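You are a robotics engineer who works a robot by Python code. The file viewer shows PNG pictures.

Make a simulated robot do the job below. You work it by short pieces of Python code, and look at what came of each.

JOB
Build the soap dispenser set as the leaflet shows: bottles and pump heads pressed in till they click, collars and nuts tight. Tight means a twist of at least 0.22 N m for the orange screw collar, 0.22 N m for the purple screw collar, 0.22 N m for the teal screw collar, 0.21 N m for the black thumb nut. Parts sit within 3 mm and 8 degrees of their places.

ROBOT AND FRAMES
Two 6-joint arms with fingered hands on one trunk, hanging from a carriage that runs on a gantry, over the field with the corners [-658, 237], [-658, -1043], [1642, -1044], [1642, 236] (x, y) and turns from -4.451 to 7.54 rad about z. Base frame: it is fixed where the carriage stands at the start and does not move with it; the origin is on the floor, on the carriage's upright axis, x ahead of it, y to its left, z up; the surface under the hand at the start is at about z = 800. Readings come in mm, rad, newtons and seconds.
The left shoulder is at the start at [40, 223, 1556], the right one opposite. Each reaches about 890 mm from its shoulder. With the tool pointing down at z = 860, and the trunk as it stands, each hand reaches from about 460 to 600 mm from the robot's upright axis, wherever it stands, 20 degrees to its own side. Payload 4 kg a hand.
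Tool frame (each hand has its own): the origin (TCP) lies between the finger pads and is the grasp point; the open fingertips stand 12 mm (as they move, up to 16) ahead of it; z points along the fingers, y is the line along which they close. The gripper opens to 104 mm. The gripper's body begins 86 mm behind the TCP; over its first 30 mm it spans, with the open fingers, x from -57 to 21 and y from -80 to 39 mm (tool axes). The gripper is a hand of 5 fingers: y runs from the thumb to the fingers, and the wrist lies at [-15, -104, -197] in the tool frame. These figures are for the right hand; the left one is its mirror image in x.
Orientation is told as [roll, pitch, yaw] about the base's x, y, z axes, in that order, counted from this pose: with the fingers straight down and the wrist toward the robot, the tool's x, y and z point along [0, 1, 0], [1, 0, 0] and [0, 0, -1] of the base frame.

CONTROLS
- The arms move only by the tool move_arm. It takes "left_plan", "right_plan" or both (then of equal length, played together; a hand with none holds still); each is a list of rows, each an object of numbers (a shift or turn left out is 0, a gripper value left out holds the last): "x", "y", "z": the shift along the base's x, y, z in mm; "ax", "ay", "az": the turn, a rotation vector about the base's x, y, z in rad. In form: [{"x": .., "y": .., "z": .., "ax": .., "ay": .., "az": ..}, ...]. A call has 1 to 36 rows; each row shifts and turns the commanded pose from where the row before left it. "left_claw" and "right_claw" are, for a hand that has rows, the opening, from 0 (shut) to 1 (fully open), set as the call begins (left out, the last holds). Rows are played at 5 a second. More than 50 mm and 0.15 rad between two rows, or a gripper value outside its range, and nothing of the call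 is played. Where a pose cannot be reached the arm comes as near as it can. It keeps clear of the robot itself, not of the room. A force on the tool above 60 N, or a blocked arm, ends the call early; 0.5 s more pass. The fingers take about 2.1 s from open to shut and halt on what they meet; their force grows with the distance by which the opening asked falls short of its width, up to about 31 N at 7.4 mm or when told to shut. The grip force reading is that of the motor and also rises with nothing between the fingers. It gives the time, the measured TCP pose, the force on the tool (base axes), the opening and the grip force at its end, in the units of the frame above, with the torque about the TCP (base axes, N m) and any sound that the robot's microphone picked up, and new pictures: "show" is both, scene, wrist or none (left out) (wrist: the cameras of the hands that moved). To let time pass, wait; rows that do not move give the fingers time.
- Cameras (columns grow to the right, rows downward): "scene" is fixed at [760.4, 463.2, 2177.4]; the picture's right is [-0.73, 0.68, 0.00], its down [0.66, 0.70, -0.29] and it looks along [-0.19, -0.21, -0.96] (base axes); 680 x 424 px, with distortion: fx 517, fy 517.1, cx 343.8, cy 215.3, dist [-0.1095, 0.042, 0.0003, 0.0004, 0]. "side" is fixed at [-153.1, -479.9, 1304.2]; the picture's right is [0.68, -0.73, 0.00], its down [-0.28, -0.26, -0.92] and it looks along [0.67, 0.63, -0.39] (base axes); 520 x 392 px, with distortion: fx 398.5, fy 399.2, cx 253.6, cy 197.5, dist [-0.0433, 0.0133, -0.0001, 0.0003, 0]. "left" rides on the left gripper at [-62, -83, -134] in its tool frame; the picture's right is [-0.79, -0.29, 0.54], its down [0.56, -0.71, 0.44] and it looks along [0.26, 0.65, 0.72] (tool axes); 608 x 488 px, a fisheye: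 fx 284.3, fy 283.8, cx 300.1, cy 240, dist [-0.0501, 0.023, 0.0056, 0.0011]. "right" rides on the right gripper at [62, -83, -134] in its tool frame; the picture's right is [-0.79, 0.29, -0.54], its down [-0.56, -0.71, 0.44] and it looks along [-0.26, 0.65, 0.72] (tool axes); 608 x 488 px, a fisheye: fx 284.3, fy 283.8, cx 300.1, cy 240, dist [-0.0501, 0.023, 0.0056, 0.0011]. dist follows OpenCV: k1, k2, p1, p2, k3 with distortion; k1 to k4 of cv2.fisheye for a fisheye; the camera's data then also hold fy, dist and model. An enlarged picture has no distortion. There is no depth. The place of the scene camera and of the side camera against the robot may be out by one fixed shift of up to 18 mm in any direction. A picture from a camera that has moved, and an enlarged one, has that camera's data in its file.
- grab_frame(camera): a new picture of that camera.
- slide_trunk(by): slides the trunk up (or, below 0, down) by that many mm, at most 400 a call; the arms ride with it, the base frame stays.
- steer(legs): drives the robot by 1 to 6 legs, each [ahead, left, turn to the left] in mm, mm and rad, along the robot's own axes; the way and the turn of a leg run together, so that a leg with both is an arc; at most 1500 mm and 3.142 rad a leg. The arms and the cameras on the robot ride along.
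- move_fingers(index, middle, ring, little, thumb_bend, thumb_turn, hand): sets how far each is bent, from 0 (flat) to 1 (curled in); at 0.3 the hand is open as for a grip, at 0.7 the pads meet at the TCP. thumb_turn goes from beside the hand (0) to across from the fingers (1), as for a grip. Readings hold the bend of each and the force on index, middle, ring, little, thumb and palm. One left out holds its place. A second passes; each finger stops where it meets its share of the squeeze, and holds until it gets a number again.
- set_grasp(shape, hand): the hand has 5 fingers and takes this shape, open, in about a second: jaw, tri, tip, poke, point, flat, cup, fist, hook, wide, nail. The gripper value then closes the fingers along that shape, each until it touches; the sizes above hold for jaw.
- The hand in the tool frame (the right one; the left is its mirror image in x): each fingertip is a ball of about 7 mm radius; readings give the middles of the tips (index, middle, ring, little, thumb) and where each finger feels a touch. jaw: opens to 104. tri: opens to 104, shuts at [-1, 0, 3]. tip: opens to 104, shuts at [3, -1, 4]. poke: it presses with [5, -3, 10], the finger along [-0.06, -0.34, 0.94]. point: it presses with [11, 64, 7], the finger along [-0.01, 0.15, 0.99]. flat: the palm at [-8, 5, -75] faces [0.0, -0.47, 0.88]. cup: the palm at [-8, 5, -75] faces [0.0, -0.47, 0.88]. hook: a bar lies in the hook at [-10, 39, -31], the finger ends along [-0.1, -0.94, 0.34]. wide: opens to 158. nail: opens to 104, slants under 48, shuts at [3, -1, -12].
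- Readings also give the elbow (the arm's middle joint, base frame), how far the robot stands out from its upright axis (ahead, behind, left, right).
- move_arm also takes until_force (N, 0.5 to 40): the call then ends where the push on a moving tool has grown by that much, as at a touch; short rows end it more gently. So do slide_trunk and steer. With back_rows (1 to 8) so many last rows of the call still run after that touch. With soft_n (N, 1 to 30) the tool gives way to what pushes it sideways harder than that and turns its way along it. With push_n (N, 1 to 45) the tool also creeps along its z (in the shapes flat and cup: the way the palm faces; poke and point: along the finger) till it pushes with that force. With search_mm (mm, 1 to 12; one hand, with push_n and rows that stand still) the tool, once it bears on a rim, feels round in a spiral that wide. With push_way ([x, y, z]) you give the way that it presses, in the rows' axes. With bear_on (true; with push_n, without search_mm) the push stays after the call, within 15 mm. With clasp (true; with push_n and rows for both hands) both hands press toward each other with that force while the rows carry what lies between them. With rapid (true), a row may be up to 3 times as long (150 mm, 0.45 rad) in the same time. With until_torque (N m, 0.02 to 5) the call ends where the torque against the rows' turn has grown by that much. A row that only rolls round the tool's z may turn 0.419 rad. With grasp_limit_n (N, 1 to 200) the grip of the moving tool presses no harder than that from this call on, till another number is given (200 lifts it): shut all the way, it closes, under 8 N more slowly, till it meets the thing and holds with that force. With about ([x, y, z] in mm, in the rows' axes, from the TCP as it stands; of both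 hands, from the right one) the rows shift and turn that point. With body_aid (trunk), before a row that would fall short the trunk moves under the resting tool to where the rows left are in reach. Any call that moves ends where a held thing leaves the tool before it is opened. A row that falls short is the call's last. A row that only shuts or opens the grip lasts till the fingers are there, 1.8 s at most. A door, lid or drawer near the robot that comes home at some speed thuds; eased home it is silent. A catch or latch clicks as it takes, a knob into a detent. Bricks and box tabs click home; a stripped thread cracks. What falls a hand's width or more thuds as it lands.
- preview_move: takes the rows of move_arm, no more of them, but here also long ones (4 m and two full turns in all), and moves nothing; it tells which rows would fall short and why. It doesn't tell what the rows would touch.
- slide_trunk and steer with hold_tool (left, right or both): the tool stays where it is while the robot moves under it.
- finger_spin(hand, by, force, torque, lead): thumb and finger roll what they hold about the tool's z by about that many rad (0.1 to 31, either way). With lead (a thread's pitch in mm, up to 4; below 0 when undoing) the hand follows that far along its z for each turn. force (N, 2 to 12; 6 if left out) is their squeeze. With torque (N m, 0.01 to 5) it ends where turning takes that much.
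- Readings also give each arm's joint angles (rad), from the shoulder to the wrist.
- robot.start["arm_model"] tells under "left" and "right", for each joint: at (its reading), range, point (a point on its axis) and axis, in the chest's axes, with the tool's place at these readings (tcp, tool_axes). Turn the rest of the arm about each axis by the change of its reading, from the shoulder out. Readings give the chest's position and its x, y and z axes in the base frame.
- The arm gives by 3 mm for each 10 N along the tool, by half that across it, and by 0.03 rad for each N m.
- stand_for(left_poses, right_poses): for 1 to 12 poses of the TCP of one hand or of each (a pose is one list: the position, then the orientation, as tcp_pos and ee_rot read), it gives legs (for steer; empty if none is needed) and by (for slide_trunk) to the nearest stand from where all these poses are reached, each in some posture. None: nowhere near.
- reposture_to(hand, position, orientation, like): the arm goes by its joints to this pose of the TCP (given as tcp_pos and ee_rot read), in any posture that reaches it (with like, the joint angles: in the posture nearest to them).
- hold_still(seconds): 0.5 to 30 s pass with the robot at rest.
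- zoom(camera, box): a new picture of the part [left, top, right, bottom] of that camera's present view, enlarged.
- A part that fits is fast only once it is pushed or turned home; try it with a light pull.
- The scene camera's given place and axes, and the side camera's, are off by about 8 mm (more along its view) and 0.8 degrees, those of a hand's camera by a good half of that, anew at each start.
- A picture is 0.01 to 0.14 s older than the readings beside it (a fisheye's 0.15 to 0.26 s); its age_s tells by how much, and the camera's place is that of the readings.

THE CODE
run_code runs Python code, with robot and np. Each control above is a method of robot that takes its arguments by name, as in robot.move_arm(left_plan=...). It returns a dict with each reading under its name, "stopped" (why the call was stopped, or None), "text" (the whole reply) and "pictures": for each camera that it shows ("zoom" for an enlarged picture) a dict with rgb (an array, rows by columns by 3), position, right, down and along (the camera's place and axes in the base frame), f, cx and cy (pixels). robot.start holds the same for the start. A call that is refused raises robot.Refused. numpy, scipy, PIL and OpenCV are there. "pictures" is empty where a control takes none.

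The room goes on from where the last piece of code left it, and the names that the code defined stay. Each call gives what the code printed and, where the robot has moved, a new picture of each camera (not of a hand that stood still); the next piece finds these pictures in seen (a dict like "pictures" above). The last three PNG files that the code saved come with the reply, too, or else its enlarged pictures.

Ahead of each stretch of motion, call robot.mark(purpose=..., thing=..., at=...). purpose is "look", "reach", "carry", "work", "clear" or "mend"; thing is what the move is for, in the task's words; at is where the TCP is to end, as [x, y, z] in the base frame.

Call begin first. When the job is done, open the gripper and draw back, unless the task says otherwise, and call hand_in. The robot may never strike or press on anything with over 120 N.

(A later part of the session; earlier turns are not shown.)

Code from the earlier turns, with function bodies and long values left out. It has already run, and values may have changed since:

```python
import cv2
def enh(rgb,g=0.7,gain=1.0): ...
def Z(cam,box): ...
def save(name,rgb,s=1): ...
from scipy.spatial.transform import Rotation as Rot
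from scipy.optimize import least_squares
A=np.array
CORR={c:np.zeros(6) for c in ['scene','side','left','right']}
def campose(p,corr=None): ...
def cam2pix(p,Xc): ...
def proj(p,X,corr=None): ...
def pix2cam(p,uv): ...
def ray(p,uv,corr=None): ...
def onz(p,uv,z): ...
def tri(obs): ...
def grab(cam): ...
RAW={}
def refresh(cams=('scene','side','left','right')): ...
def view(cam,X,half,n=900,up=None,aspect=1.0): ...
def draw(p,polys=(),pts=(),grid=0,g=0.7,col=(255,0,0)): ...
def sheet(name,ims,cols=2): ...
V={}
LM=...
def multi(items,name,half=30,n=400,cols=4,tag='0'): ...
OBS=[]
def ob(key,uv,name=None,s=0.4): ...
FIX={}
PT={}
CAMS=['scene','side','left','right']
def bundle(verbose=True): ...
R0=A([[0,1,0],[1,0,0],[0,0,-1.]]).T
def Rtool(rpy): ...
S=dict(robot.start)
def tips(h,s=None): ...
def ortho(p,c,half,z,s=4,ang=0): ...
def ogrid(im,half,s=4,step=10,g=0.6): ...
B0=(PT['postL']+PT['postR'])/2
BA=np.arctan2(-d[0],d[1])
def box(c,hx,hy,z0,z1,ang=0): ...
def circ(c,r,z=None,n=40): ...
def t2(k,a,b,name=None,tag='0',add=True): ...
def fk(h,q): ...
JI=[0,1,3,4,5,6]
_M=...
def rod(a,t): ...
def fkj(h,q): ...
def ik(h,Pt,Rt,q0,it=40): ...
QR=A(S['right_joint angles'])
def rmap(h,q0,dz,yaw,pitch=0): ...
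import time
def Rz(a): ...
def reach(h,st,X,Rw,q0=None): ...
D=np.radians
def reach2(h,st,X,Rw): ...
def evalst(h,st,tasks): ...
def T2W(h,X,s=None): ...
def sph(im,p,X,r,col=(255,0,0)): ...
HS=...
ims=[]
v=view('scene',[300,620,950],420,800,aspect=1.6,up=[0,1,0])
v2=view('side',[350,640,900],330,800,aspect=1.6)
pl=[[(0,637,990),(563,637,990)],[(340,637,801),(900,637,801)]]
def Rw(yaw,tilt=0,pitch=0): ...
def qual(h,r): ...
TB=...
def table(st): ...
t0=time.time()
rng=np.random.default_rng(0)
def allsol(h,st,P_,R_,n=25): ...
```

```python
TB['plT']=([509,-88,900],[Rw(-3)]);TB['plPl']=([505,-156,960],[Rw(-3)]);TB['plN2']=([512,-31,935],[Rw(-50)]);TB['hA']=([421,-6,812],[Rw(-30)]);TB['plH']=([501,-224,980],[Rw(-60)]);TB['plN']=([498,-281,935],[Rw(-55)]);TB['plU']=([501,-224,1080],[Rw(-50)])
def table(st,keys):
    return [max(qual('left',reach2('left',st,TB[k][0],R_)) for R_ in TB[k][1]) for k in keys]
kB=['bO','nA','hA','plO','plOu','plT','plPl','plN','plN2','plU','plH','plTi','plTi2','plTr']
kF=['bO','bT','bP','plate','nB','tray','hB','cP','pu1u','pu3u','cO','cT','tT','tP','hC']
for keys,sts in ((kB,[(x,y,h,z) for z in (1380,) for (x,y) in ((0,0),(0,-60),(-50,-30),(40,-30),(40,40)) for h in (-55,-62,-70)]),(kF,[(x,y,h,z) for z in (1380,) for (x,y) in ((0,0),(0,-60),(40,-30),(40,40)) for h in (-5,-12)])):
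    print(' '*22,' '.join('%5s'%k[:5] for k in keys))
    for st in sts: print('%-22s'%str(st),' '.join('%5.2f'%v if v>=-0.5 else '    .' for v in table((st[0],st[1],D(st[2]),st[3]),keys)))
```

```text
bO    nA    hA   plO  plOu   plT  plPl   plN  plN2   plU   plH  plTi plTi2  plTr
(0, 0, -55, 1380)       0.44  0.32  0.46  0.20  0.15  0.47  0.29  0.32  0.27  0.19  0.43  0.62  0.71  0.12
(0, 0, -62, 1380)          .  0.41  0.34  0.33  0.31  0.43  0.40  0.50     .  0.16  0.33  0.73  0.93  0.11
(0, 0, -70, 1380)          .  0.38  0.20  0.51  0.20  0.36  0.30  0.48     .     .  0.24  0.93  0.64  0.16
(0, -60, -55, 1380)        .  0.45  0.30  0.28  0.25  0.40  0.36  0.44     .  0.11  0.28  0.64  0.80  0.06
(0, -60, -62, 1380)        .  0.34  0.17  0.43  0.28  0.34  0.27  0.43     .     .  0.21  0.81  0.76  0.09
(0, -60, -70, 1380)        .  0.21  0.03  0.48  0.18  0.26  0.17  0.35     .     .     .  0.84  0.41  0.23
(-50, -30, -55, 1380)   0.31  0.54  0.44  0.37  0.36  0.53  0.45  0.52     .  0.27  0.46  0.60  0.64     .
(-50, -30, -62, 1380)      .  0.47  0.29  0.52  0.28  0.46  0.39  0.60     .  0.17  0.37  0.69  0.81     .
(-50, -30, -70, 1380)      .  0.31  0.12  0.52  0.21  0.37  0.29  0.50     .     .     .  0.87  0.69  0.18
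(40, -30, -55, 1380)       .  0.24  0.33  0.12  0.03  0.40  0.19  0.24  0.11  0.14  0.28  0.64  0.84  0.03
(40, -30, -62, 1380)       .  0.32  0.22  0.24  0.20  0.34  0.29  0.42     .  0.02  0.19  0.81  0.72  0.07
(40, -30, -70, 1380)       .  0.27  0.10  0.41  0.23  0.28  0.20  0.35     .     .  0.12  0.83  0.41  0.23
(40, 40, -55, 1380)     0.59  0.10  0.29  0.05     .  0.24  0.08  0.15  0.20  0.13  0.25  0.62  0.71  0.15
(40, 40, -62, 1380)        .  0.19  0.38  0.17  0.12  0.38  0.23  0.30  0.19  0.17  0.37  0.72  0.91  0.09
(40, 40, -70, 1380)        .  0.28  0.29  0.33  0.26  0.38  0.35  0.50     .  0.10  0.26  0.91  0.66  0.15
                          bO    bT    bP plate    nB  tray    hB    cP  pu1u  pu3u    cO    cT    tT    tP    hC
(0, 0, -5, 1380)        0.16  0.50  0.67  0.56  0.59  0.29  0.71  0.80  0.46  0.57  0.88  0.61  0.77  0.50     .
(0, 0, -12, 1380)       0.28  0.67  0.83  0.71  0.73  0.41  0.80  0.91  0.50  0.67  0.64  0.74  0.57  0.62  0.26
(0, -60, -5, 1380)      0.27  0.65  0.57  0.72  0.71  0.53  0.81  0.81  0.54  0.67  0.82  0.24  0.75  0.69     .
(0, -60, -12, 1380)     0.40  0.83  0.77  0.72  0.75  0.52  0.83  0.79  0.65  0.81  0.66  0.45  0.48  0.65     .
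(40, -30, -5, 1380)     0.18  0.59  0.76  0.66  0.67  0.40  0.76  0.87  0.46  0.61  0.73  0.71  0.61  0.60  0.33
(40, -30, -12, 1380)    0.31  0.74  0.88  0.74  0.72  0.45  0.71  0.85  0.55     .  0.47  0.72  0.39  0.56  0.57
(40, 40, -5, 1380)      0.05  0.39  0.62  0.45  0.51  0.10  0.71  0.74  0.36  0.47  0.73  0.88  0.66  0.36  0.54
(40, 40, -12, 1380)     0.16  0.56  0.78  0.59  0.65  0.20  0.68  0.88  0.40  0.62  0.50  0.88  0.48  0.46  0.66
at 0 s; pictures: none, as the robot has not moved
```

```python
LOG=[]
def upd(r,quiet=False,h='left'):
    global S
    S=r; LOG.append({k:v for k,v in r.items() if k!='pictures'})
    if not quiet:
        print('t',r['time_s'],'stop:',r['stopped'],'| tcp',r[h+'_tcp_pos'],'rot',np.round(np.degrees(r[h+'_ee_rot']),1),'F',r[h+'_force'],'M',r[h+'_moment'],'w',r[h+'_gripper_width'],'gf',r[h+'_finger_force'],r[h+'_finger forces'])
        known=('time_s','left_','right_','trunk travel','robot x','stands out','chest ')
        ex=[l for l in r['text'].splitlines() if not l.startswith(known)]
        if ex: print('   >>',' / '.join(ex))
    return r
def stand(s=None):
    s=s or S; c=s['chest position']; a=s['chest axes'][0]
    return (c[0],c[1],np.arctan2(a[1],a[0]),c[2])
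def pose(h='left',s=None):
    s=s or S; return A(s[h+'_tcp_pos'],float),Rtool(s[h+'_ee_rot'])
def rv(R): return Rot.from_matrix(R).as_rotvec()
def plan(wps,p0,R0_,acc=14.):
    """wps: (pos,R,speed mm/row,blend mm). Returns poses, one per row, on a rounded path with eased ends"""
    Ps=[A(p0,float)]+[A(w[0],float) for w in wps]; Rs=[R0_]
    for w in wps: Rs.append(Rs[-1] if w[1] is None else w[1])
    n=len(wps); dv=[rv(Rs[i+1]@Rs[i].T) for i in range(n)]
    L=[max(np.linalg.norm(Ps[i+1]-Ps[i]),np.linalg.norm(dv[i])*330,1e-6) for i in range(n)]
    cum=np.r_[0,np.cumsum(L)]
    def lin(u):
        i=min(max(np.searchsorted(cum,u,side='right')-1,0),n-1); t=(u-cum[i])/L[i]
        return Ps[i]+t*(Ps[i+1]-Ps[i]),Rot.from_rotvec(dv[i]*t).as_matrix()@Rs[i],i
    def mix(a,b,t): return a[0]+t*(b[0]-a[0]),Rot.from_rotvec(rv(b[1]@a[1].T)*t).as_matrix()@a[1]
    bl=[0]+[min(wps[i][3] if len(wps[i])>3 else 30,0.5*L[i] if i else 0.9*L[i],0.5*L[i+1] if i+1<n-1 else 0.9*L[i+1]) for i in range(n-1)]+[0]
    def at(u):
        for k in range(1,n):
            if bl[k]>0 and abs(u-cum[k])<bl[k]:
                t=(u-cum[k]+bl[k])/(2*bl[k]); a=lin(cum[k]-bl[k]); c=lin(cum[k]+bl[k]); b=(Ps[k],Rs[k])
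                return mix(mix(a,b,t),mix(b,c,t),t)
        return lin(u)[:2]
    us=np.linspace(0,cum[-1],400); ds=us[1]-us[0]
    vm=A([wps[min(max(np.searchsorted(cum,u,side='right')-1,0),n-1)][2] for u in us],float); vm[0]=min(vm[0],5); vm[-1]=min(vm[-1],3)
    for i in range(1,400): vm[i]=min(vm[i],np.sqrt(vm[i-1]**2+2*acc*ds))
    for i in range(398,-1,-1): vm[i]=min(vm[i],np.sqrt(vm[i+1]**2+2*acc*ds))
    T=np.r_[0,np.cumsum(ds*2/(vm[1:]+vm[:-1]))]; N=max(1,int(np.ceil(T[-1])))
    return [at(u) for u in np.interp(np.arange(1,N+1)*T[-1]/N,T,us)]
def torows(poses,p0,R0_):
    rows=[]; p,R=A(p0,float),R0_
    for Pn,Rn in poses:
        d=Pn-p; w=rv(Rn@R.T); rows.append(dict(x=float(d[0]),y=float(d[1]),z=float(d[2]),ax=float(w[0]),ay=float(w[1]),az=float(w[2]))); p,R=Pn,Rn
    return rows
def BW(a,b,z): 
    return A([B0[0]+np.cos(BA)*a-np.sin(BA)*b,B0[1]+np.sin(BA)*a+np.cos(BA)*b,z])
BA=-0.056
OB={}
def addbox(n,c,hx,hy,z0,z1,ang=0,R=None): OB[n]=(A([c[0],c[1],(z0+z1)/2]),A([hx,hy,(z1-z0)/2]),Rz(ang) if R is None else R)
addbox('table',(630,148),293,492,0,801); addbox('gtray',(509,335),146,226,801,805)
for n,c,hx,hy in (('rim1',(363,335),2,226),('rim2',(655,335),2,226),('rim3',(509,110),146,2),('rim4',(509,560),146,2)): addbox(n,c,hx,hy,801,817)
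addbox('base',BW(29.7,0,0),62.5,145,801,826.5,BA); addbox('postL',BW(0,125,0),8,8,826,940,BA); addbox('postR',BW(0,-125,0),8,8,826,940,BA)
YB={'orange':-38.5,'teal':-36.2,'purple':-5.0}
for k in YB: addbox(k,PT[k],23.5,23.5,801,PT[k][2]-24,D(YB[k])); addbox(k+'N',PT[k],13,13,801,PT[k][2])
addbox('rack',(614.6,450.3),20,85,805,928)
for k in ('pu1','pu2','pu3'): addbox(k,PT[k],7,7,928,964.3)
addbox('plate',(518.6,296.4),21.7,140,805,820.5); addbox('tray',(388,220.4),14.5,95,805,833); addbox('holder',(392,446),11,101,805,819)
for k in 'POT': addbox('t'+k,(PT['t'+k+'+']+PT['t'+k+'-'])/2,3,24,805,850)
for k in ('nutA','nutB','headA','headB','headC'): addbox(k,PT[k],13,13,801,PT[k][2])
for k in ('colO','colP','colT'): addbox(k,PT[k],19,19,801,PT[k][2])
addbox('rail',(260,650),310,12,960,990); addbox('towel',(110,650),110,25,600,990); addbox('wall',(300,760),1500,50,0,2500); addbox('sink',(-370,500),260,220,0,870)
OB['leaflet']=(A([795,-24,934.]),A([3,210,156.]),rod(A([0,1.,0]),np.arctan2(149,266)))
def handsph(h,tp):
    m=A([1,1,1.]) if h=='left' else A([-1,1,1.])
    s=[((-65,-92,-145),20),((-35,-85,-148),10),((15,-71,-153),37),((15,-104,-197),46),((15,-47,-121),32),((2,-15,-100),22),((32,-15,-100),22),((-8,12,-88),15),((18,14,-88),15),((44,10,-88),15),((0,-35,-85),19)]
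    s=[(A(X)*m,r) for X,r in s]; tp=A(tp,float)
    for i,x in enumerate((-11,10,30,50)):
        M=A([x,22,-80.])*m; t=tp[i]; d=t-M; Ln=np.linalg.norm(d); nrm=A([0,d[2],-d[1]]); nrm/=np.linalg.norm(nrm)
        bulge=np.sqrt(max(48**2-(Ln/2)**2,60))
        J=M+0.5*d+nrm*bulge
        s+=[(t,7.2),(t+0.5*(J-t)+nrm*2,9),(J,11),((J+M)/2,11)]
    t=tp[4]; M=A([0,-37,-52.])+A([0,-0.08*max(0,-t[1]-8),0])
    s+=[(t,8.2),(t+0.45*(M-t)+A([0,-2,0]),10),(M,13)]
    return s
def clear(h,st,q,Pw,Rw_,tp,extra=(),ign=()):
    sp=[(Pw+Rw_@X,r,'hand%d'%i) for i,(X,r) in enumerate(handsph(h,tp))]+[(Pw+Rw_@A(X,float),r,'held') for X,r in extra]
    ps=fkj(h,q)[3]@Rz(st[2]).T+A([st[0],st[1],st[3]])
    a5=ps[3]; w=ps[4]; ax5=Rz(st[2])@fkj(h,q)[2][3:,3]; w0=a5+ax5*np.dot(w-a5,ax5)
    for t in np.linspace(0,1,6): sp.append((ps[2]+t*(w0-ps[2]),55-12*t,'fore')); sp.append((ps[1]+t*(ps[2]-ps[1]),60,'upper'))
    C=A([s[0] for s in sp]); r=A([s[1] for s in sp]); out={}
    for n,(c,hf,R) in OB.items():
        if n in ign: continue
        d=np.abs((C-c)@R)-hf; sd=np.linalg.norm(np.maximum(d,0),axis=1)+np.minimum(d.max(1),0)-r
        i=np.argmin(sd); out[n]=(sd[i],sp[i][2])
    return out
def check(h,poses,st=None,q0=None,tp=None,extra=(),ign=(),show=True,lim=25):
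    st=st or stand(); q=A(S[h+'_joint angles'] if q0 is None else q0,float); tp=S[h+'_fingertips'] if tp is None else tp
    worst={}; qs=[q]; bad=[]
    for i,(Pw,R) in enumerate(poses):
        q,ok,mar,sv=reach(h,st,Pw,R,q); qs.append(q)
        if not ok: bad.append(i)
        for n,(d,w) in clear(h,st,q,Pw,R,tp,extra,ign).items():
            if d<lim and (n not in worst or d<worst[n][0]): worst[n]=(round(float(d),1),w,i)
    qs=A(qs); rg=_M[h][3]; mar=np.minimum(qs-rg[:,0],rg[:,1]-qs)[1:,JI].min(0)
    if show: print(h,len(poses),'rows; unreachable',bad,'margins',mar,'min|q6| %.2f'%np.abs(qs[1:,5]).min(),'max dq %.2f'%np.abs(np.diff(qs,axis=0)).max(),'near:',worst)
    return qs[-1],bad
def stand_pose(st0,st1,Pw,R):
    """where a pose that rides on the trunk ends up"""
    Rd=Rz(st1[2]-st0[2]); return Rd@(A(Pw)-A([st0[0],st0[1],st0[3]]))+A([st1[0],st1[1],st1[3]]),Rd@R
def leg(st0,st1):
    """one arc-shaped leg from stand st0 to st1"""
    d=Rz(-st0[2])[:2,:2]@(A(st1[:2])-A(st0[:2])); th=st1[2]-st0[2]
    if abs(th)<1e-3: return [float(d[0]),float(d[1]),0.]
    Vm=A([[np.sin(th),-(1-np.cos(th))],[1-np.cos(th),np.sin(th)]])/th; v=np.linalg.solve(Vm,d)
    return [float(v[0]),float(v[1]),float(th)]
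# right arm parking, designed in joint space so that it stays in its present posture
qp=A([-0.65,0.12,0,2.25,2.5,1.1,-2.55]); qm=A([0.45,-0.3,0,1.35,2.5,1.0,-2.6])
st0=stand(); c0=A([st0[0],st0[1],st0[3]])
off=pose('right')[0]-(fkj('right',QR)[0]+c0)
for t in np.linspace(0,1,11):
    q=(1-t)**2*QR+2*t*(1-t)*qm+t*t*qp; Pp,R,J,ps=fkj('right',q); print(round(t,1),Pp+c0,np.degrees(Rot.from_matrix(R@R0.T).as_euler('xyz')),ps[2]+c0)
print(proj(RAW['scene'],A([-153,-480,0.])),proj(RAW['scene'],A([-153,-480,1304.])))
SB=(-50,-30,D(-50),1380)
for k in ('bO','plO','plOu','plT','plPl'): print(k,reach2('left',SB,TB[k][0],TB[k][1][0]))
```

```text
0.0 [620.67  50.39 981.28] [ 0.04 -0.01 -0.03] [ 277.04 -112.45 1331.16]
0.1 [ 638.24   29.62 1001.33] [-0.14 -2.61 -4.2 ] [ 263.31 -115.56 1316.15]
0.2 [ 643.12    0.29 1013.17] [-0.36 -4.53 -8.7 ] [ 244.77 -121.25 1297.89]
0.3 [ 635.02  -36.35 1017.  ] [ -0.87  -5.88 -13.32] [ 220.42 -129.56 1277.46]
0.4 [ 613.6   -78.52 1014.23] [ -1.89  -6.83 -17.83] [ 189.21 -140.55 1256.39]
0.5 [ 578.75 -123.98 1007.37] [ -3.57  -7.54 -21.93] [ 150.27 -154.26 1236.78]
0.6 [ 531.02 -170.16  999.76] [ -6.01  -8.18 -25.3 ] [ 103.15 -170.76 1221.28]
0.7 [ 471.96 -214.22  995.18] [ -9.19  -8.77 -27.6 ] [  48.15 -190.07 1213.1 ]
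0.8 [ 404.25 -253.27  997.19] [-12.98  -9.23 -28.5 ] [ -13.29 -212.17 1215.76]
0.9 [ 331.58 -284.52 1008.46] [-17.13  -9.26 -27.75] [ -78.32 -237.02 1232.67]
1.0 [ 258.14 -305.58 1030.36] [-21.2   -8.44 -25.26] [-142.44 -264.48 1266.56]
[350.37  80.71] [ 356.19 -196.75]
bO (array([-0.33,  0.96,  0.  ,  1.64,  0.67, -0.67,  0.43]), np.True_, np.float64(0.8170740326471941), np.float64(0.24187663343389748))
plO (array([ 0.14, -0.13,  0.  ,  1.61, -0.6 , -1.3 ,  0.84]), np.True_, np.float64(0.27038507968311765), np.float64(0.4470480093918927))
plOu (array([ 0.23, -0.16,  0.  ,  1.82, -0.61, -1.56,  0.67]), np.True_, np.float64(0.2387595718304507), np.float64(0.4402994877207502))
plT (array([-0.16,  0.18,  0.  ,  1.92, -0.32, -1.34,  0.89]), np.True_, np.float64(0.5773106722471372), np.float64(0.40710048289539996))
plPl (array([ 0.05, -0.  ,  0.  ,  1.93, -0.46, -1.51,  0.74]), np.True_, np.float64(0.39694765764101536), np.float64(0.40995585507137666))
at 0 s; pictures: none, as the robot has not moved
```

```python
robot.mark(purpose='reach',thing='orange bottle',at=[655,28,893])
r=upd(robot.set_grasp(shape='tri',hand='left')); print(S['left_fingertips'],S['left_bend'])
pR,RR=pose('right'); pL,RL=pose('left')
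def qpath(t): 
    q=(1-t)**2*QR+2*t*(1-t)*qm+t*t*qp; Pp,R,J,ps=fkj('right',q); return Pp+c0+off*(1-t)+A([0,0,25*min(1,3*t)]),R
N=16; ts=(1-np.cos(np.pi*np.arange(1,N+1)/N))/2
posR=[qpath(t) for t in ts]
check('right',posR)
# left: to where the turn and the trunk's slide will leave it above the orange bottle
tgt=(A([635,25,1020.]),Rw(-38.5)); pe,Re=stand_pose(SB,st0,*tgt); print(pe)
posL=[(pL+(pe-pL)*t,Rot.from_rotvec(rv(Re@RL.T)*t).as_matrix()@RL) for t in ts]
check('left',posL)
rowsR=torows(posR,pR,RR); rowsL=torows(posL,pL,RL)
print(max(np.linalg.norm([r['x'],r['y'],r['z']]) for r in rowsR))
print(robot.preview_move(left_plan=rowsL,right_plan=rowsR)['text'])
refresh(); v=view('side',T2W('left',[0,0,-50]),100,700); v2=view('scene',T2W('left',[0,0,-50]),100,700)
ims=[]
for w in (v,v2):
    im=draw(w,g=0.55)
    for X,r in handsph('left',S['left_fingertips']): sph(im,w,T2W('left',X),r)
    ims.append(im)
sheet('a.png',ims)
```

```text
t 0.9 stop: None | tcp [321.7, 313.4, 1053.4] rot [-0.1 -0.1  0. ] F [-0.4, -0.6, -0.2] M [0.0, 0.02, -0.01] w 104.0 gf 0.1 [0.0, 0.1, 0.0, 0.1, 0.1, 0.0]
[[-11.5, 58.2, 2.7], [9.6, 58.8, 3.5], [25.6, -8.5, -50.2], [42.5, -10.3, -55.0], [-0.3, -59.6, 2.9]] [0.3, 0.3, 0.92, 0.92, 0.3, 0.98]
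right 16 rows; unreachable [] margins [0.49 0.07 0.18 0.29 0.84 0.33] min|q6| 0.64 max dq 0.17 near: {}
[ 398.38  559.79 1196.8 ]
left 16 rows; unreachable [8, 9, 10, 11, 12, 13, 14, 15] margins [0.34 0.64 0.32 2.07 1.   1.83] min|q6| 0.33 max dq 0.27 near: {}
68.86857754429123
left hand would fall short: row 9, 10, 11, 12, 13, 14, 15, 16 (row 9: the arm can't take that pose from this posture; short by 15.0 mm and 0.017 rad; the last pose is in reach with the trunk moved by -450.0 mm; with body_aid the robot looks for a place from which the rows are in reach)
right hand would fall short: row 3, 4, 5, 6, 7, 8, 9, 10, 11, 12, 13, 14, 15, 16 (row 3: the arm would meet the robot's body; short by 13.0 mm and 0.035 rad; another posture of the arm reaches the last pose; with body_aid the robot looks for a place from which the rows are in reach)
left fingertips at the last pose, as now bent (base frame): [[458.0, 561.0, 1193.0], [454.0, 582.0, 1192.0], [386.0, 584.0, 1246.0], [380.0, 599.0, 1251.0], [341.0, 549.0, 1194.0]]
right fingertips at the last pose, as now bent (base frame): [[316.0, -321.0, 1056.0], [307.0, -339.0, 1063.0], [298.0, -355.0, 1074.0], [284.0, -366.0, 1099.0], [206.0, -281.0, 1044.0]]
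at 1 s; pictures: scene, side, a.png
```

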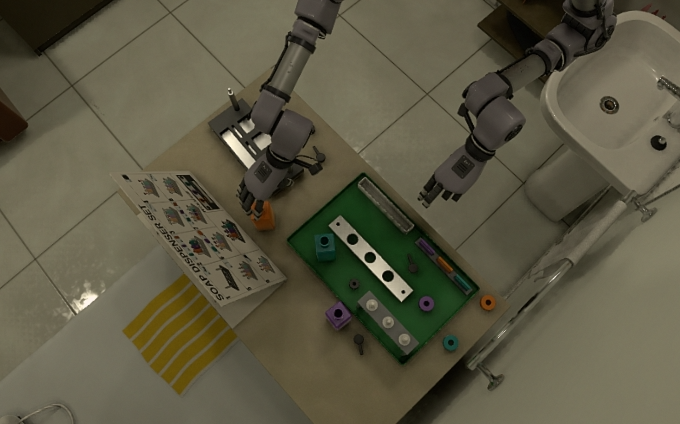

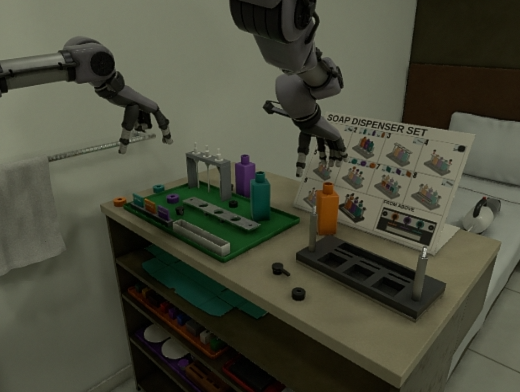

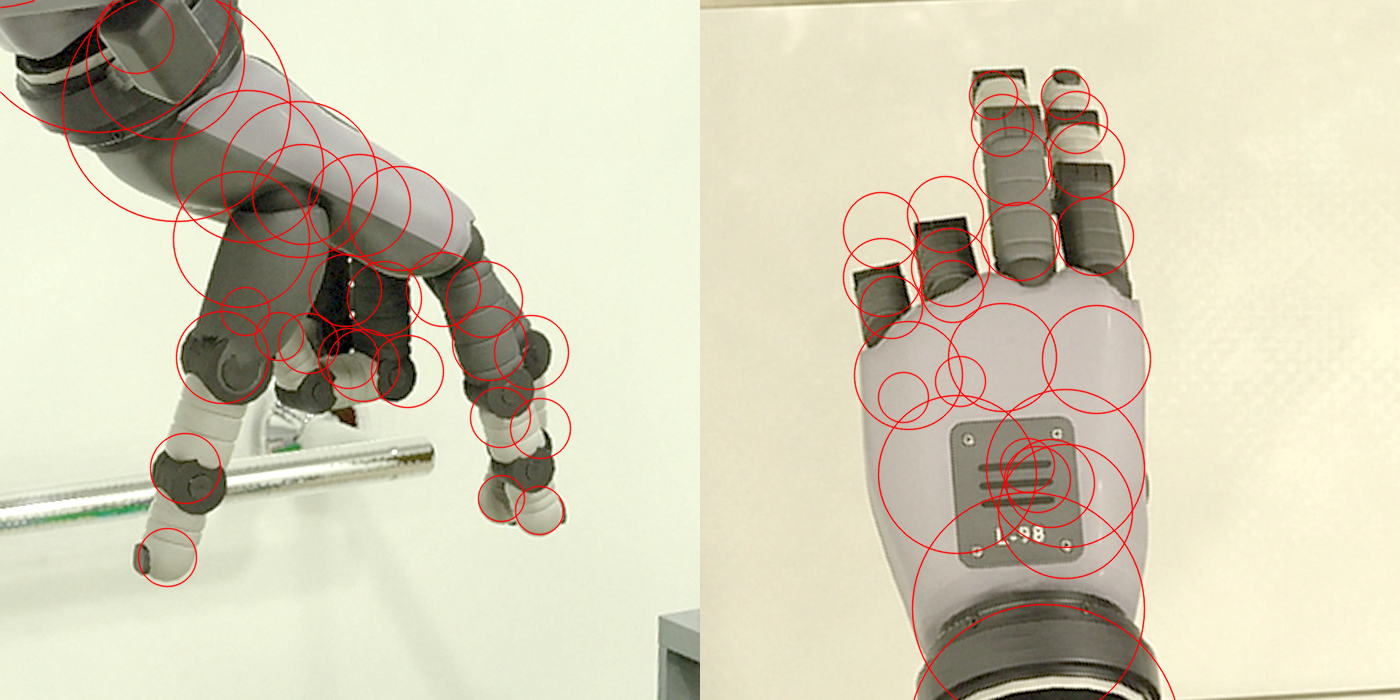

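```python
from scipy.optimize import minimize
def quality(r):
    q,ok,mar,sv=r
    if not ok or q[5]>0: return -0.3
    return min(mar,2.0*(sv-0.05),0.6)
def evalposes(st,poses,h='left'):
    out=[]; q=None
    for P_,R_ in poses:
        r=reach(h,st,P_,R_,q) if q is not None else (None,False,0,0)
        if not r[1] or r[0][5]>0: r=reach2(h,st,P_,R_)
        if r[1]: q=r[0]
        out.append(quality(r) if r[1] else -0.3)
    return A(out)
def findstand(poses,near,Zc=None,w=0.15,span=(120,120,30),n=260,xmax=150,seed=0):
    rng=np.random.default_rng(seed); Zc=Zc or near[3]
    def f(x):
        st=(x[0],x[1],x[2],Zc); e=evalposes(st,poses)
        rs=A(x[:2])+Rz(x[2])[:2,:2]@A([0,-223])
        pen=max(0,200-np.linalg.norm(rs-[-153,-480]))/200+max(0,x[0]-xmax)/100
        return min(e.min(),0.4)+0.2*e.mean()-w*(np.hypot(x[0]-near[0],x[1]-near[1])/300+abs(x[2]-near[2])/1.0)-pen
    best=A(near[:3],float); fb=f(best); sp=A([span[0],span[1],D(span[2])])
    for i in range(n):
        x=best+rng.normal(size=3)*sp*(0.6*(1-i/n)**2+0.05); fx=f(x)
        if fx>fb: best,fb=x,fx
    st=(best[0],best[1],best[2],Zc); print('stand',np.round([best[0],best[1],np.degrees(best[2]),Zc],0),evalposes(st,poses))
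    return st
pO=[(A([640,20,975.]),Rw(-38.5)),(A([655,28,898.]),Rw(-38.5)),(A([580,-90,960.]),Rw(-20)),(BW(0,-68,950),Rw(-3.2)),(BW(0,-68,905),Rw(-3.2))]
for Zc in (1360,1400,1440):
    st=findstand(pO,(-30,-30,D(-45),Zc),n=150,w=0.05)
qm=A([0.62,0.0,0,1.15,2.4,0.95,-2.5])
for t in np.linspace(0,1,6): print(qpath(t)[0])
N=20; ts=(1-np.cos(np.pi*np.arange(1,N+1)/N))/2; ts=0.5*ts+0.5*np.arange(1,N+1)/N
posR=[qpath(t) for t in ts]; check('right',posR); rowsR=torows(posR,pR,RR)
print(max(np.linalg.norm([r['x'],r['y'],r['z']]) for r in rowsR)); print(robot.preview_move(right_plan=rowsR)['text'])
```

```text
stand [-150.  -25.  -47. 1360.] [0.42 0.42 0.6  0.41 0.41]
stand [-131.  -12.  -50. 1400.] [0.42 0.41 0.6  0.4  0.4 ]
stand [-113.   72.  -57. 1440.] [0.48 0.41 0.6  0.4  0.4 ]
[619.6  50.  981.8]
[ 667.09  -77.66 1022.98]
[ 644.84 -186.39 1037.94]
[ 560.75 -264.08 1028.12]
[ 425.54 -303.64 1024.09]
[ 258.14 -305.58 1055.36]
right 20 rows; unreachable [] margins [0.49 0.09 0.18 0.3  0.84 0.35] min|q6| 0.66 max dq 0.11 near: {}
42.18138205682892
every row is in reach
right fingertips at the last pose, as now bent (base frame): [[316.0, -321.0, 1056.0], [307.0, -339.0, 1063.0], [298.0, -355.0, 1074.0], [284.0, -366.0, 1099.0], [206.0, -281.0, 1044.0]]
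at 1 s; pictures: scene, side
```

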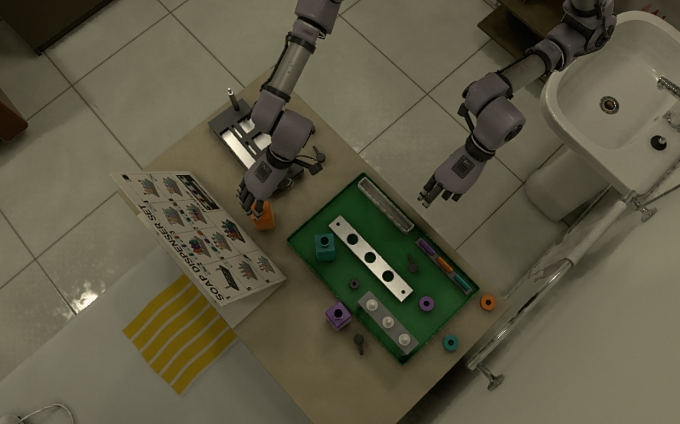

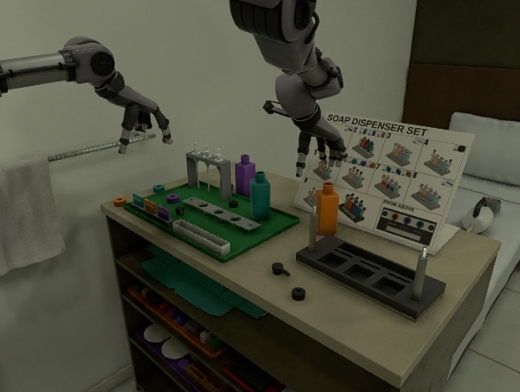

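```python
SB=(-110,-10,D(-49),1400)
tgt=(A([625,22,985.]),Rw(-38.5)); pe,Re=stand_pose(SB,st0,*tgt); print(pe)
posL=[(pL+(pe-pL)*t,Rot.from_rotvec(rv(Re@RL.T)*t).as_matrix()@RL) for t in ts]
q,bad=check('left',posL); rowsL=torows(posL,pL,RL)
pv=robot.preview_move(left_plan=rowsL,right_plan=rowsR)['text']; print(pv)
check('left',[tgt],st=SB,q0=q)
if not bad and 'short' not in pv:
    upd(robot.move_arm(left_plan=rowsL,right_plan=rowsR,left_claw=0.72))
    print(S['right_tcp_pos'],S['right_joint angles'],stand(),S['left_fingertips'])
    upd(robot.steer(legs=[leg(stand(),SB)])); print(stand(),S['robot x, y, heading'],S['chest axes'])
    print(S['text'])
```

```text
[ 458.25  575.41 1141.8 ]
left 20 rows; unreachable [] margins [0.64 0.67 0.34 2.08 1.   2.43] min|q6| 0.82 max dq 0.07 near: {}
every row is in reach
left fingertips at the last pose, as now bent (base frame): [[518.0, 576.0, 1138.0], [515.0, 596.0, 1137.0], [446.0, 600.0, 1191.0], [440.0, 615.0, 1196.0], [401.0, 565.0, 1139.0]]
right fingertips at the last pose, as now bent (base frame): [[316.0, -321.0, 1056.0], [307.0, -339.0, 1063.0], [298.0, -355.0, 1074.0], [284.0, -366.0, 1099.0], [206.0, -281.0, 1044.0]]
left 1 rows; unreachable [] margins [0.98 1.43 0.82 2.08 1.16 2.62] min|q6| 0.85 max dq 0.00 near: {}
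t 5.5 stop: None | tcp [459.5, 575.6, 1141.3] rot [-0.2 -0.1 10.4] F [-1.0, 0.4, -0.3] M [-0.03, 0.03, 0.01] w 73.2 gf 0.0 [0.0, 0.1, 0.0, 0.1, 0.0, 0.0]
   >> left joints allow a turn about the tool's z of: [1.745, -2.269] / right joints allow a turn about the tool's z of: [0.349, -0.349]
[260.1, -304.4, 1054.0] [-0.656, 0.133, 0.0, 2.33, 2.529, 1.164, -2.59] (0.3, -0.3, np.float64(0.0), 1556.8) [[-10.1, 44.8, 4.2], [9.5, 43.9, 4.1], [25.8, -6.8, -55.1], [42.2, -9.7, -63.0], [0.4, -44.4, 3.5]]
t 8.3 stop: None | tcp [626.6, 24.9, 1141.3] rot [ -0.2   0.1 -38.4] F [-0.8, -0.2, 0.6] M [-0.01, -0.01, -0.04] w 73.2 gf 0.0 [0.1, 0.1, 0.0, 0.0, 0.0, 0.1]
(-109.3, -9.8, np.float64(-0.8498591461109872), 1556.3) [-111.4, -6.2, -0.85] [[0.6601, -0.7512, -0.0001], [0.7512, 0.6601, 0.0], [0.0, -0.0001, 1.0]]
time_s: 8.3
left_tcp_pos: [626.6, 24.9, 1141.3]
left_ee_rot: [-0.004, 0.001, -0.67]
left_force: [-0.8, -0.2, 0.6]
left_moment: [-0.01, -0.01, -0.04]
left_gripper_width: 73.2
left_finger_force: 0.0
left_shape: tri
left_bend: [0.41, 0.42, 0.95, 0.96, 0.42, 0.99]
left_finger forces: [0.1, 0.1, 0.0, 0.0, 0.0, 0.1]
left_fingertips: [[-10.1, 44.8, 4.2], [9.5, 43.9, 4.1], [25.8, -6.8, -55.1], [42.2, -9.7, -63.0], [0.4, -44.4, 3.5]]
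left_joint angles: [-0.169, 1.021, 0.0, 1.686, 0.787, -0.848, 0.374]
left_elbow: [305.9, 302.5, 1370.5]
right_tcp_pos: [-166.0, -405.6, 1054.9]
right_ee_rot: [-0.366, -0.147, -1.29]
right_force: [-0.1, 0.0, 0.1]
right_moment: [0.02, 0.0, 0.0]
right_gripper_width: 103.5
right_finger_force: 0.1
right_shape: jaw
right_bend: [0.3, 0.3, 0.3, 0.3, 0.3, 0.98]
right_finger forces: [0.0, 0.0, 0.0, 0.1, 0.0, 0.0]
right_fingertips: [[10.3, 58.8, 3.7], [-9.6, 59.4, 4.2], [-31.3, 59.3, 0.0], [-55.3, 54.2, -19.3], [0.0, -60.2, 1.6]]
right_joint angles: [-0.656, 0.134, 0.0, 2.332, 2.531, 1.166, -2.59]
right_elbow: [-408.1, -80.0, 1268.7]
trunk travel left (down, up): [-729.0, 71.0]
robot x, y, heading: [-111.4, -6.2, -0.85]
stands out: [529.0, 210.0, 641.0, 375.0]
chest position: [-109.3, -9.8, 1556.3]
chest axes: [[0.6601, -0.7512, -0.0001], [0.7512, 0.6601, 0.0], [0.0, -0.0001, 1.0]]
at 8 s; pictures: scene, right, left, side
```

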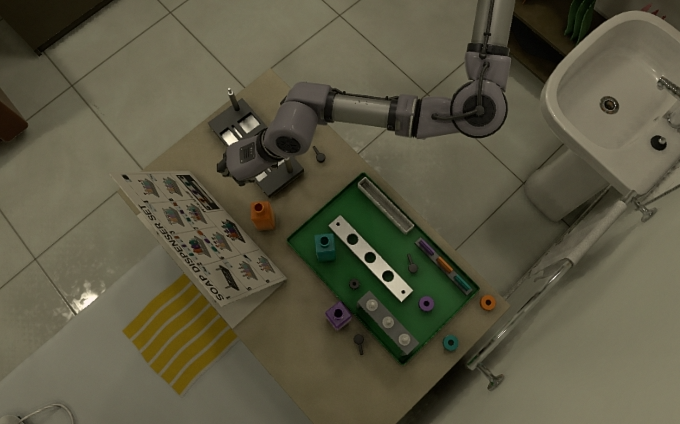

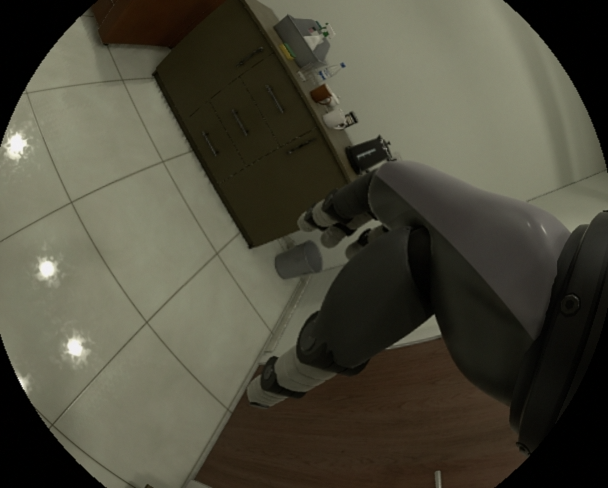

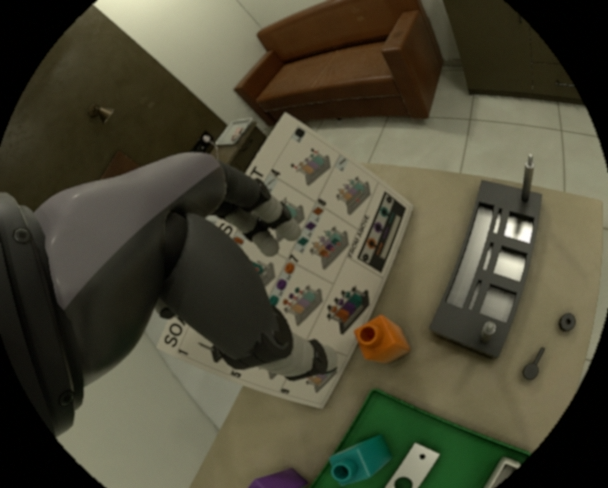

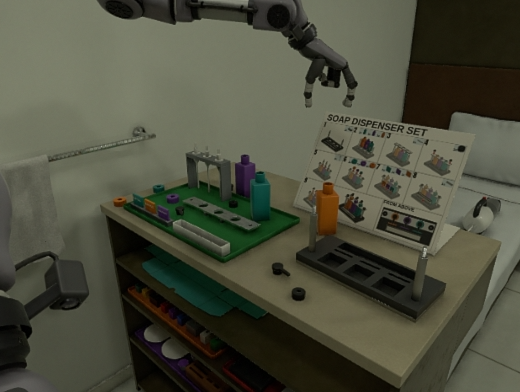

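```python
refresh()
for k in PT: LM[k]=PT[k].copy()
LM['bc4']=onz(V[('0','side','bc4')],(208,205),826.7)
def multi(items,name,half=30,n=400,cols=4,tag='0',cross=True):
    ims=[]
    for cam,k in items:
        v=view(cam,LM[k],half,n); V[(tag,cam,k)]=v
        im=draw(v,grid=50); cv2.putText(im,cam+' '+k,(5,n-8),0,0.6,(255,0,0),2)
        if cross: cv2.drawMarker(im,(n//2,n//2),(255,0,0),cv2.MARKER_CROSS,14,1)
        ims.append(im)
    sheet(name,ims,cols)
multi([('left',k) for k in ['orange','teal','postL','postR','bc1','bc2','bc3','bc4','nutA','ph1']]+[('scene','orange'),('scene','bc2')],'a.png',half=20,tag='1')
```

```text
at 8 s; pictures: a.png
```

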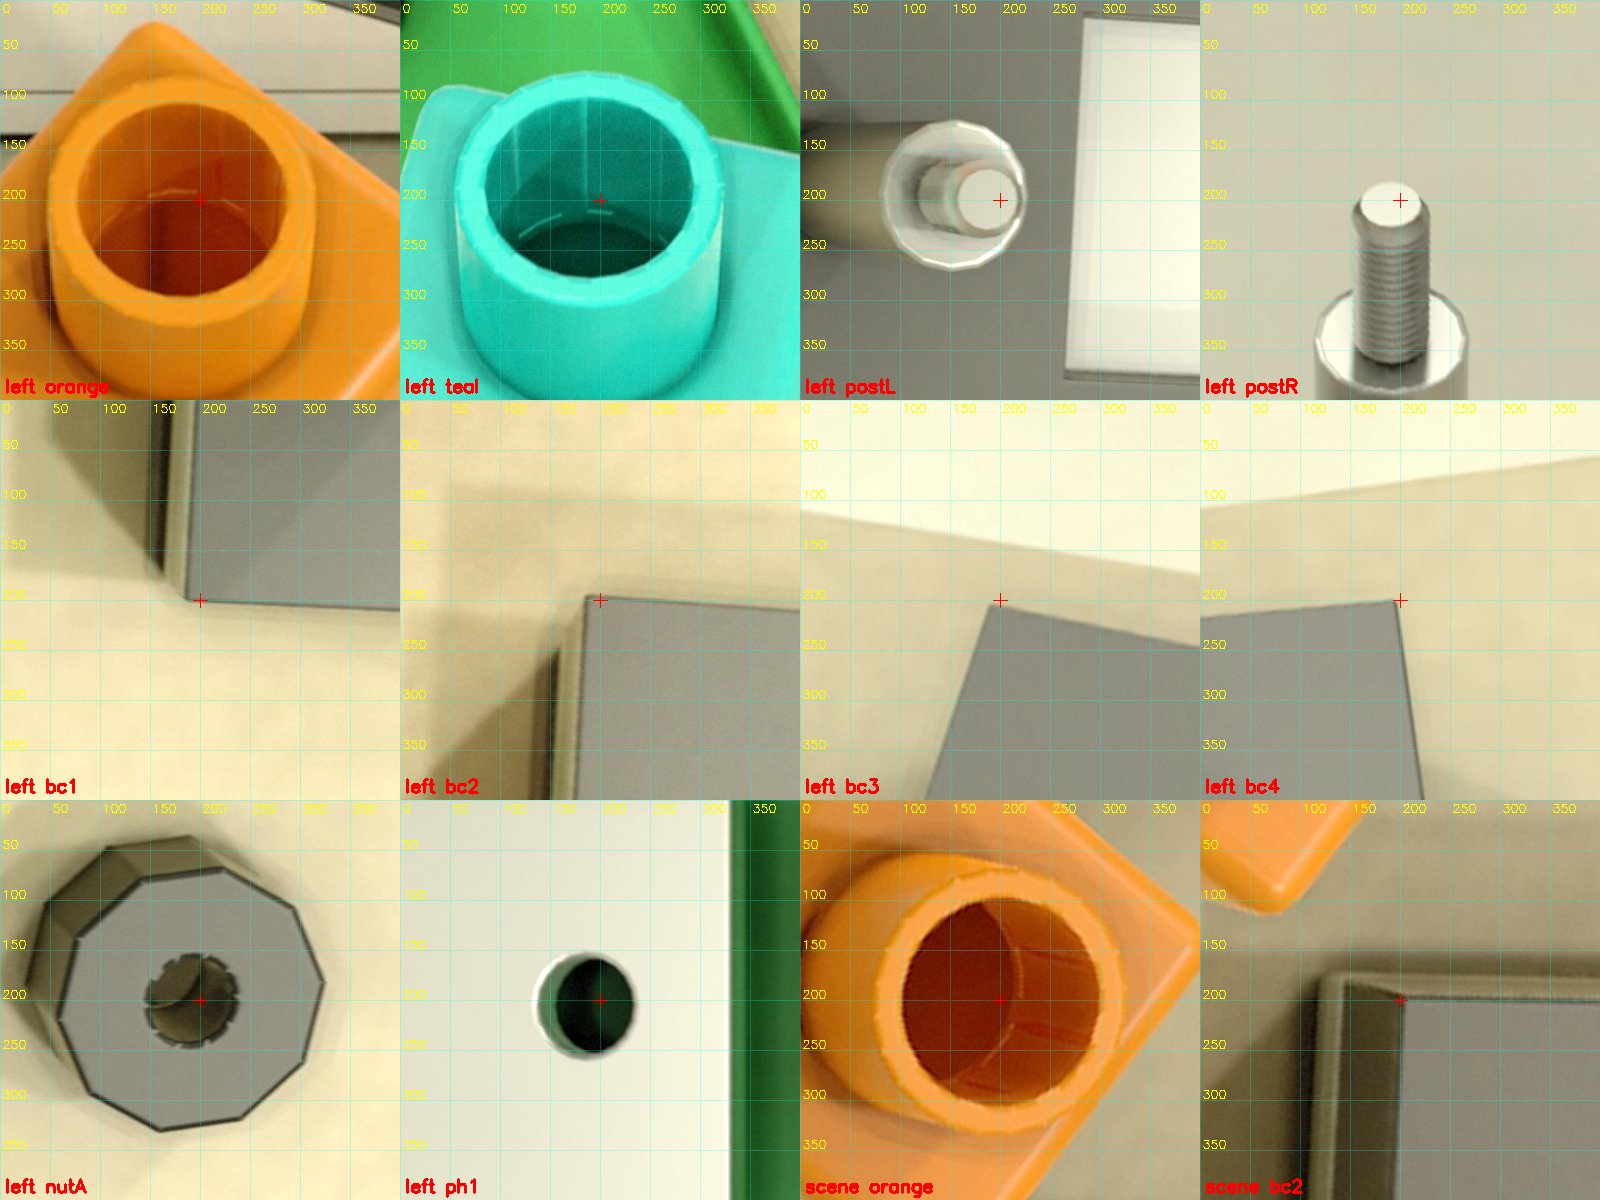

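```python
for cam,k,uv in [('left','orange',(182,200)),('left','teal',(188,187)),('left','postL',(187,199)),('left','postR',(190,204)),('left','bc1',(185,200)),('left','bc2',(186,195)),('left','bc3',(190,204)),('left','bc4',(196,200)),('left','nutA',(192,200)),('left','ph1',(184,207)),('scene','orange',(201,201)),('scene','bc2',(203,198))]:
    ob(('1',cam,k),uv,None,0.3)
for key,v in V.items():
    if isinstance(key,tuple) and v['cam'] in('left','right'): v['shot']=(v['cam'],key[0] if key[0] in '01' else '0')
LEVEL=[('bc1','bc2'),('bc1','bc3'),('bc1','bc4'),('pc1a','pc2a'),('pc1a','pc1b'),('pc1b','pc2b'),('postL','postR'),('shL','shR'),('orange','purple')]
PLUMB=[('postL','shL'),('postR','shR')]
def bundle(verbose=True,show=None):
    names=sorted({o[2] for o in OBS}); names=[n for n in names if sum(o[2]==n for o in OBS)>=2 or n in FIX]
    X0=[FIX[n][0] if n in FIX else tri([(o[0],o[1]) for o in OBS if o[2]==n])[0] for n in names]
    idx={n:i for i,n in enumerate(names)}; ob_=[o for o in OBS if o[2] in idx]
    shots=[None]+sorted({o[0]['shot'] for o in ob_ if 'shot' in o[0]},key=str); ns=len(shots)-1
    pre=[(*campose(p,np.zeros(6)),pix2cam(p,uv)[0],CAMS.index(p['cam']),idx[n],s,shots.index(p.get('shot'))) for p,uv,n,s in ob_]
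    Cs,Rs,ds,ci,pi,ss,si=[A([q[j] for q in pre]) for j in range(7)]
    Rn={c:campose(RAW[c],np.zeros(6))[1] for c in ('scene','side')}; o=27+6*ns
    def geo(x):
        c=x[:24].reshape(4,6); X=x[o:].reshape(-1,3); sh=np.r_[np.zeros((1,6)),x[27:o].reshape(-1,6)]
        Rc=Rot.from_rotvec(c[:,3:]/1000).as_matrix(); Rsh=Rot.from_rotvec(sh[:,3:]/1000).as_matrix()
        C=Cs+np.einsum('nij,nj->ni',Rs,c[ci,:3])+sh[si,:3]; d=np.einsum('nhi,nij,njk,nk->nh',Rsh[si],Rs,Rc[ci],ds)
        w=X[pi]-C; return w-d*np.sum(w*d,1)[:,None]
    def f(x):
        c=x[:24].reshape(4,6); sh=x[24:27]; X=x[o:].reshape(-1,3); r=[(geo(x)/ss[:,None]).ravel()]
        for i,cn in enumerate(('scene','side')): r+= [(c[i,:3]-Rn[cn].T@sh)/A([5,5,8.]),c[i,3:]/9]
        for i in (2,3): r+=[c[i,:3]/3.0,c[i,3:]/5]
        r.append(sh/8); r.append((x[27:o].reshape(-1,6)/A([.6,.6,.6,1.5,1.5,1.5])).ravel())
        for n,(Xf,s) in FIX.items():
            if n in idx: r.append((X[idx[n]]-Xf)/s)
        for a,b in LEVEL:
            if a in idx and b in idx: r.append([(X[idx[a],2]-X[idx[b],2])/0.15])
        for a,b in PLUMB: r.append((X[idx[a],:2]-X[idx[b],:2])/0.1)
        return np.concatenate(r)
    x0=np.r_[np.concatenate([np.r_[CORR[c][:3],CORR[c][3:]*1000] for c in CAMS]),0,0,0,np.zeros(6*ns),np.ravel(X0)]
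    s=least_squares(f,x0,loss='soft_l1',f_scale=2.0); x=s.x
    for i,c in enumerate(CAMS): CORR[c]=np.r_[x[6*i:6*i+3],x[6*i+3:6*i+6]/1000]; print(c,x[6*i:6*i+6])
    for i in range(ns): print(shots[i+1],x[27+6*i:33+6*i])
    e=np.linalg.norm(geo(x),axis=1); sg=np.sqrt(np.diag(np.linalg.inv(s.jac.T@s.jac)))
    for n in names:
        i=idx[n]; old=PT.get(n); PT[n]=x[o+3*i:o+3+3*i]
        if verbose and (show is None or n in show): print(n,PT[n],'+-',sg[o+3*i:o+3+3*i],'moved',None if old is None else PT[n]-old,'err %.1f'%max(e[k] for k,o_ in enumerate(ob_) if o_[2]==n))
    print('rms',np.sqrt(np.mean(e**2)))
bundle(show=['orange','teal','purple','postL','postR','shL','shR','bc1','bc2','bc3','bc4','ph1','ph2','nutA','nutB','colO'])
upd(robot.slide_trunk(by=SB[3]-stand()[3])); print(stand())
```

```text
scene [-4.94 -3.47 16.63 -2.96 -1.61 -2.51]
side [  4.09   9.49   2.7   -1.96 -12.61   4.6 ]
left [ 2.7   3.18  0.11 -0.99  2.   -0.76]
right [ 0.96  1.47  1.91  0.95  4.79 -0.67]
('left', '0') [-0.33  0.28  0.25 -0.46 -0.11  1.33]
('left', '1') [-0.01 -0.37 -0.37  0.4   0.01 -1.31]
('right', '0') [ 0.02 -0.08 -0.06 -0.29 -0.27 -0.08]
bc1 [481.14  -9.18 826.6 ] +- [0.71 0.61 0.73] moved [0.52 0.52 0.16] err 0.2
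bc2 [605.43 -15.99 826.58] +- [0.81 0.65 0.74] moved [0.54 0.38 0.19] err 0.4
bc3 [ 589.53 -305.12  826.62] +- [1.06 1.   0.75] moved [ 0.75  0.63 -0.32] err 0.4
bc4 [ 464.96 -298.19  826.62] +- [1.04 0.98 0.74] moved None err 0.2
colO [375.26 593.71 817.69] +- [1.03 1.19 0.86] moved [-0.13 -0.66  0.54] err 0.1
nutA [383.04 -93.08 814.93] +- [0.79 0.72 0.81] moved [ 0.75  0.42 -0.15] err 0.2
nutB [596.46 318.13 818.89] +- [0.84 0.74 0.8 ] moved [-0.06  0.09  0.37] err 0.2
orange [654.98  28.57 935.04] +- [0.77 0.64 0.66] moved [0.09 0.45 0.  ] err 0.3
ph1 [518.54 171.6  820.86] +- [0.7  0.59 0.77] moved [0.16 0.23 0.26] err 0.2
ph2 [518.7  421.29 820.79] +- [0.89 0.86 0.82] moved [-0.11 -0.17  0.44] err 0.4
postL [512.8  -30.5  939.67] +- [0.69 0.6  0.63] moved [ 0.42  0.38 -0.03] err 0.2
postR [ 498.74 -280.16  939.69] +- [0.96 0.91 0.64] moved [ 0.83  0.49 -0.47] err 0.3
purple [686.3  354.82 935.03] +- [0.88 0.82 0.66] moved [-0.25  0.09  0.3 ] err 0.1
shL [512.8  -30.51 919.17] +- [0.69 0.61 0.65] moved [ 0.42  0.42 -0.32] err 0.3
shR [ 498.72 -280.17  919.11] +- [0.97 0.91 0.66] moved [1.11 0.77 0.18] err 0.6
teal [592.51 204.56 938.77] +- [0.69 0.62 0.65] moved [0.03 0.16 0.08] err 0.3
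rms 0.216767605251206
t 10.8 stop: None | tcp [625.4, 24.3, 984.8] rot [ -0.2   0.1 -38.4] F [-1.1, -0.3, -0.4] M [-0.01, -0.01, 0.01] w 73.2 gf 0.0 [0.1, 0.1, 0.0, 0.0, 0.1, 0.1]
(-110.4, -10.8, np.float64(-0.8502825103536127), 1400.0)
at 11 s; pictures: scene, right, left, side
```

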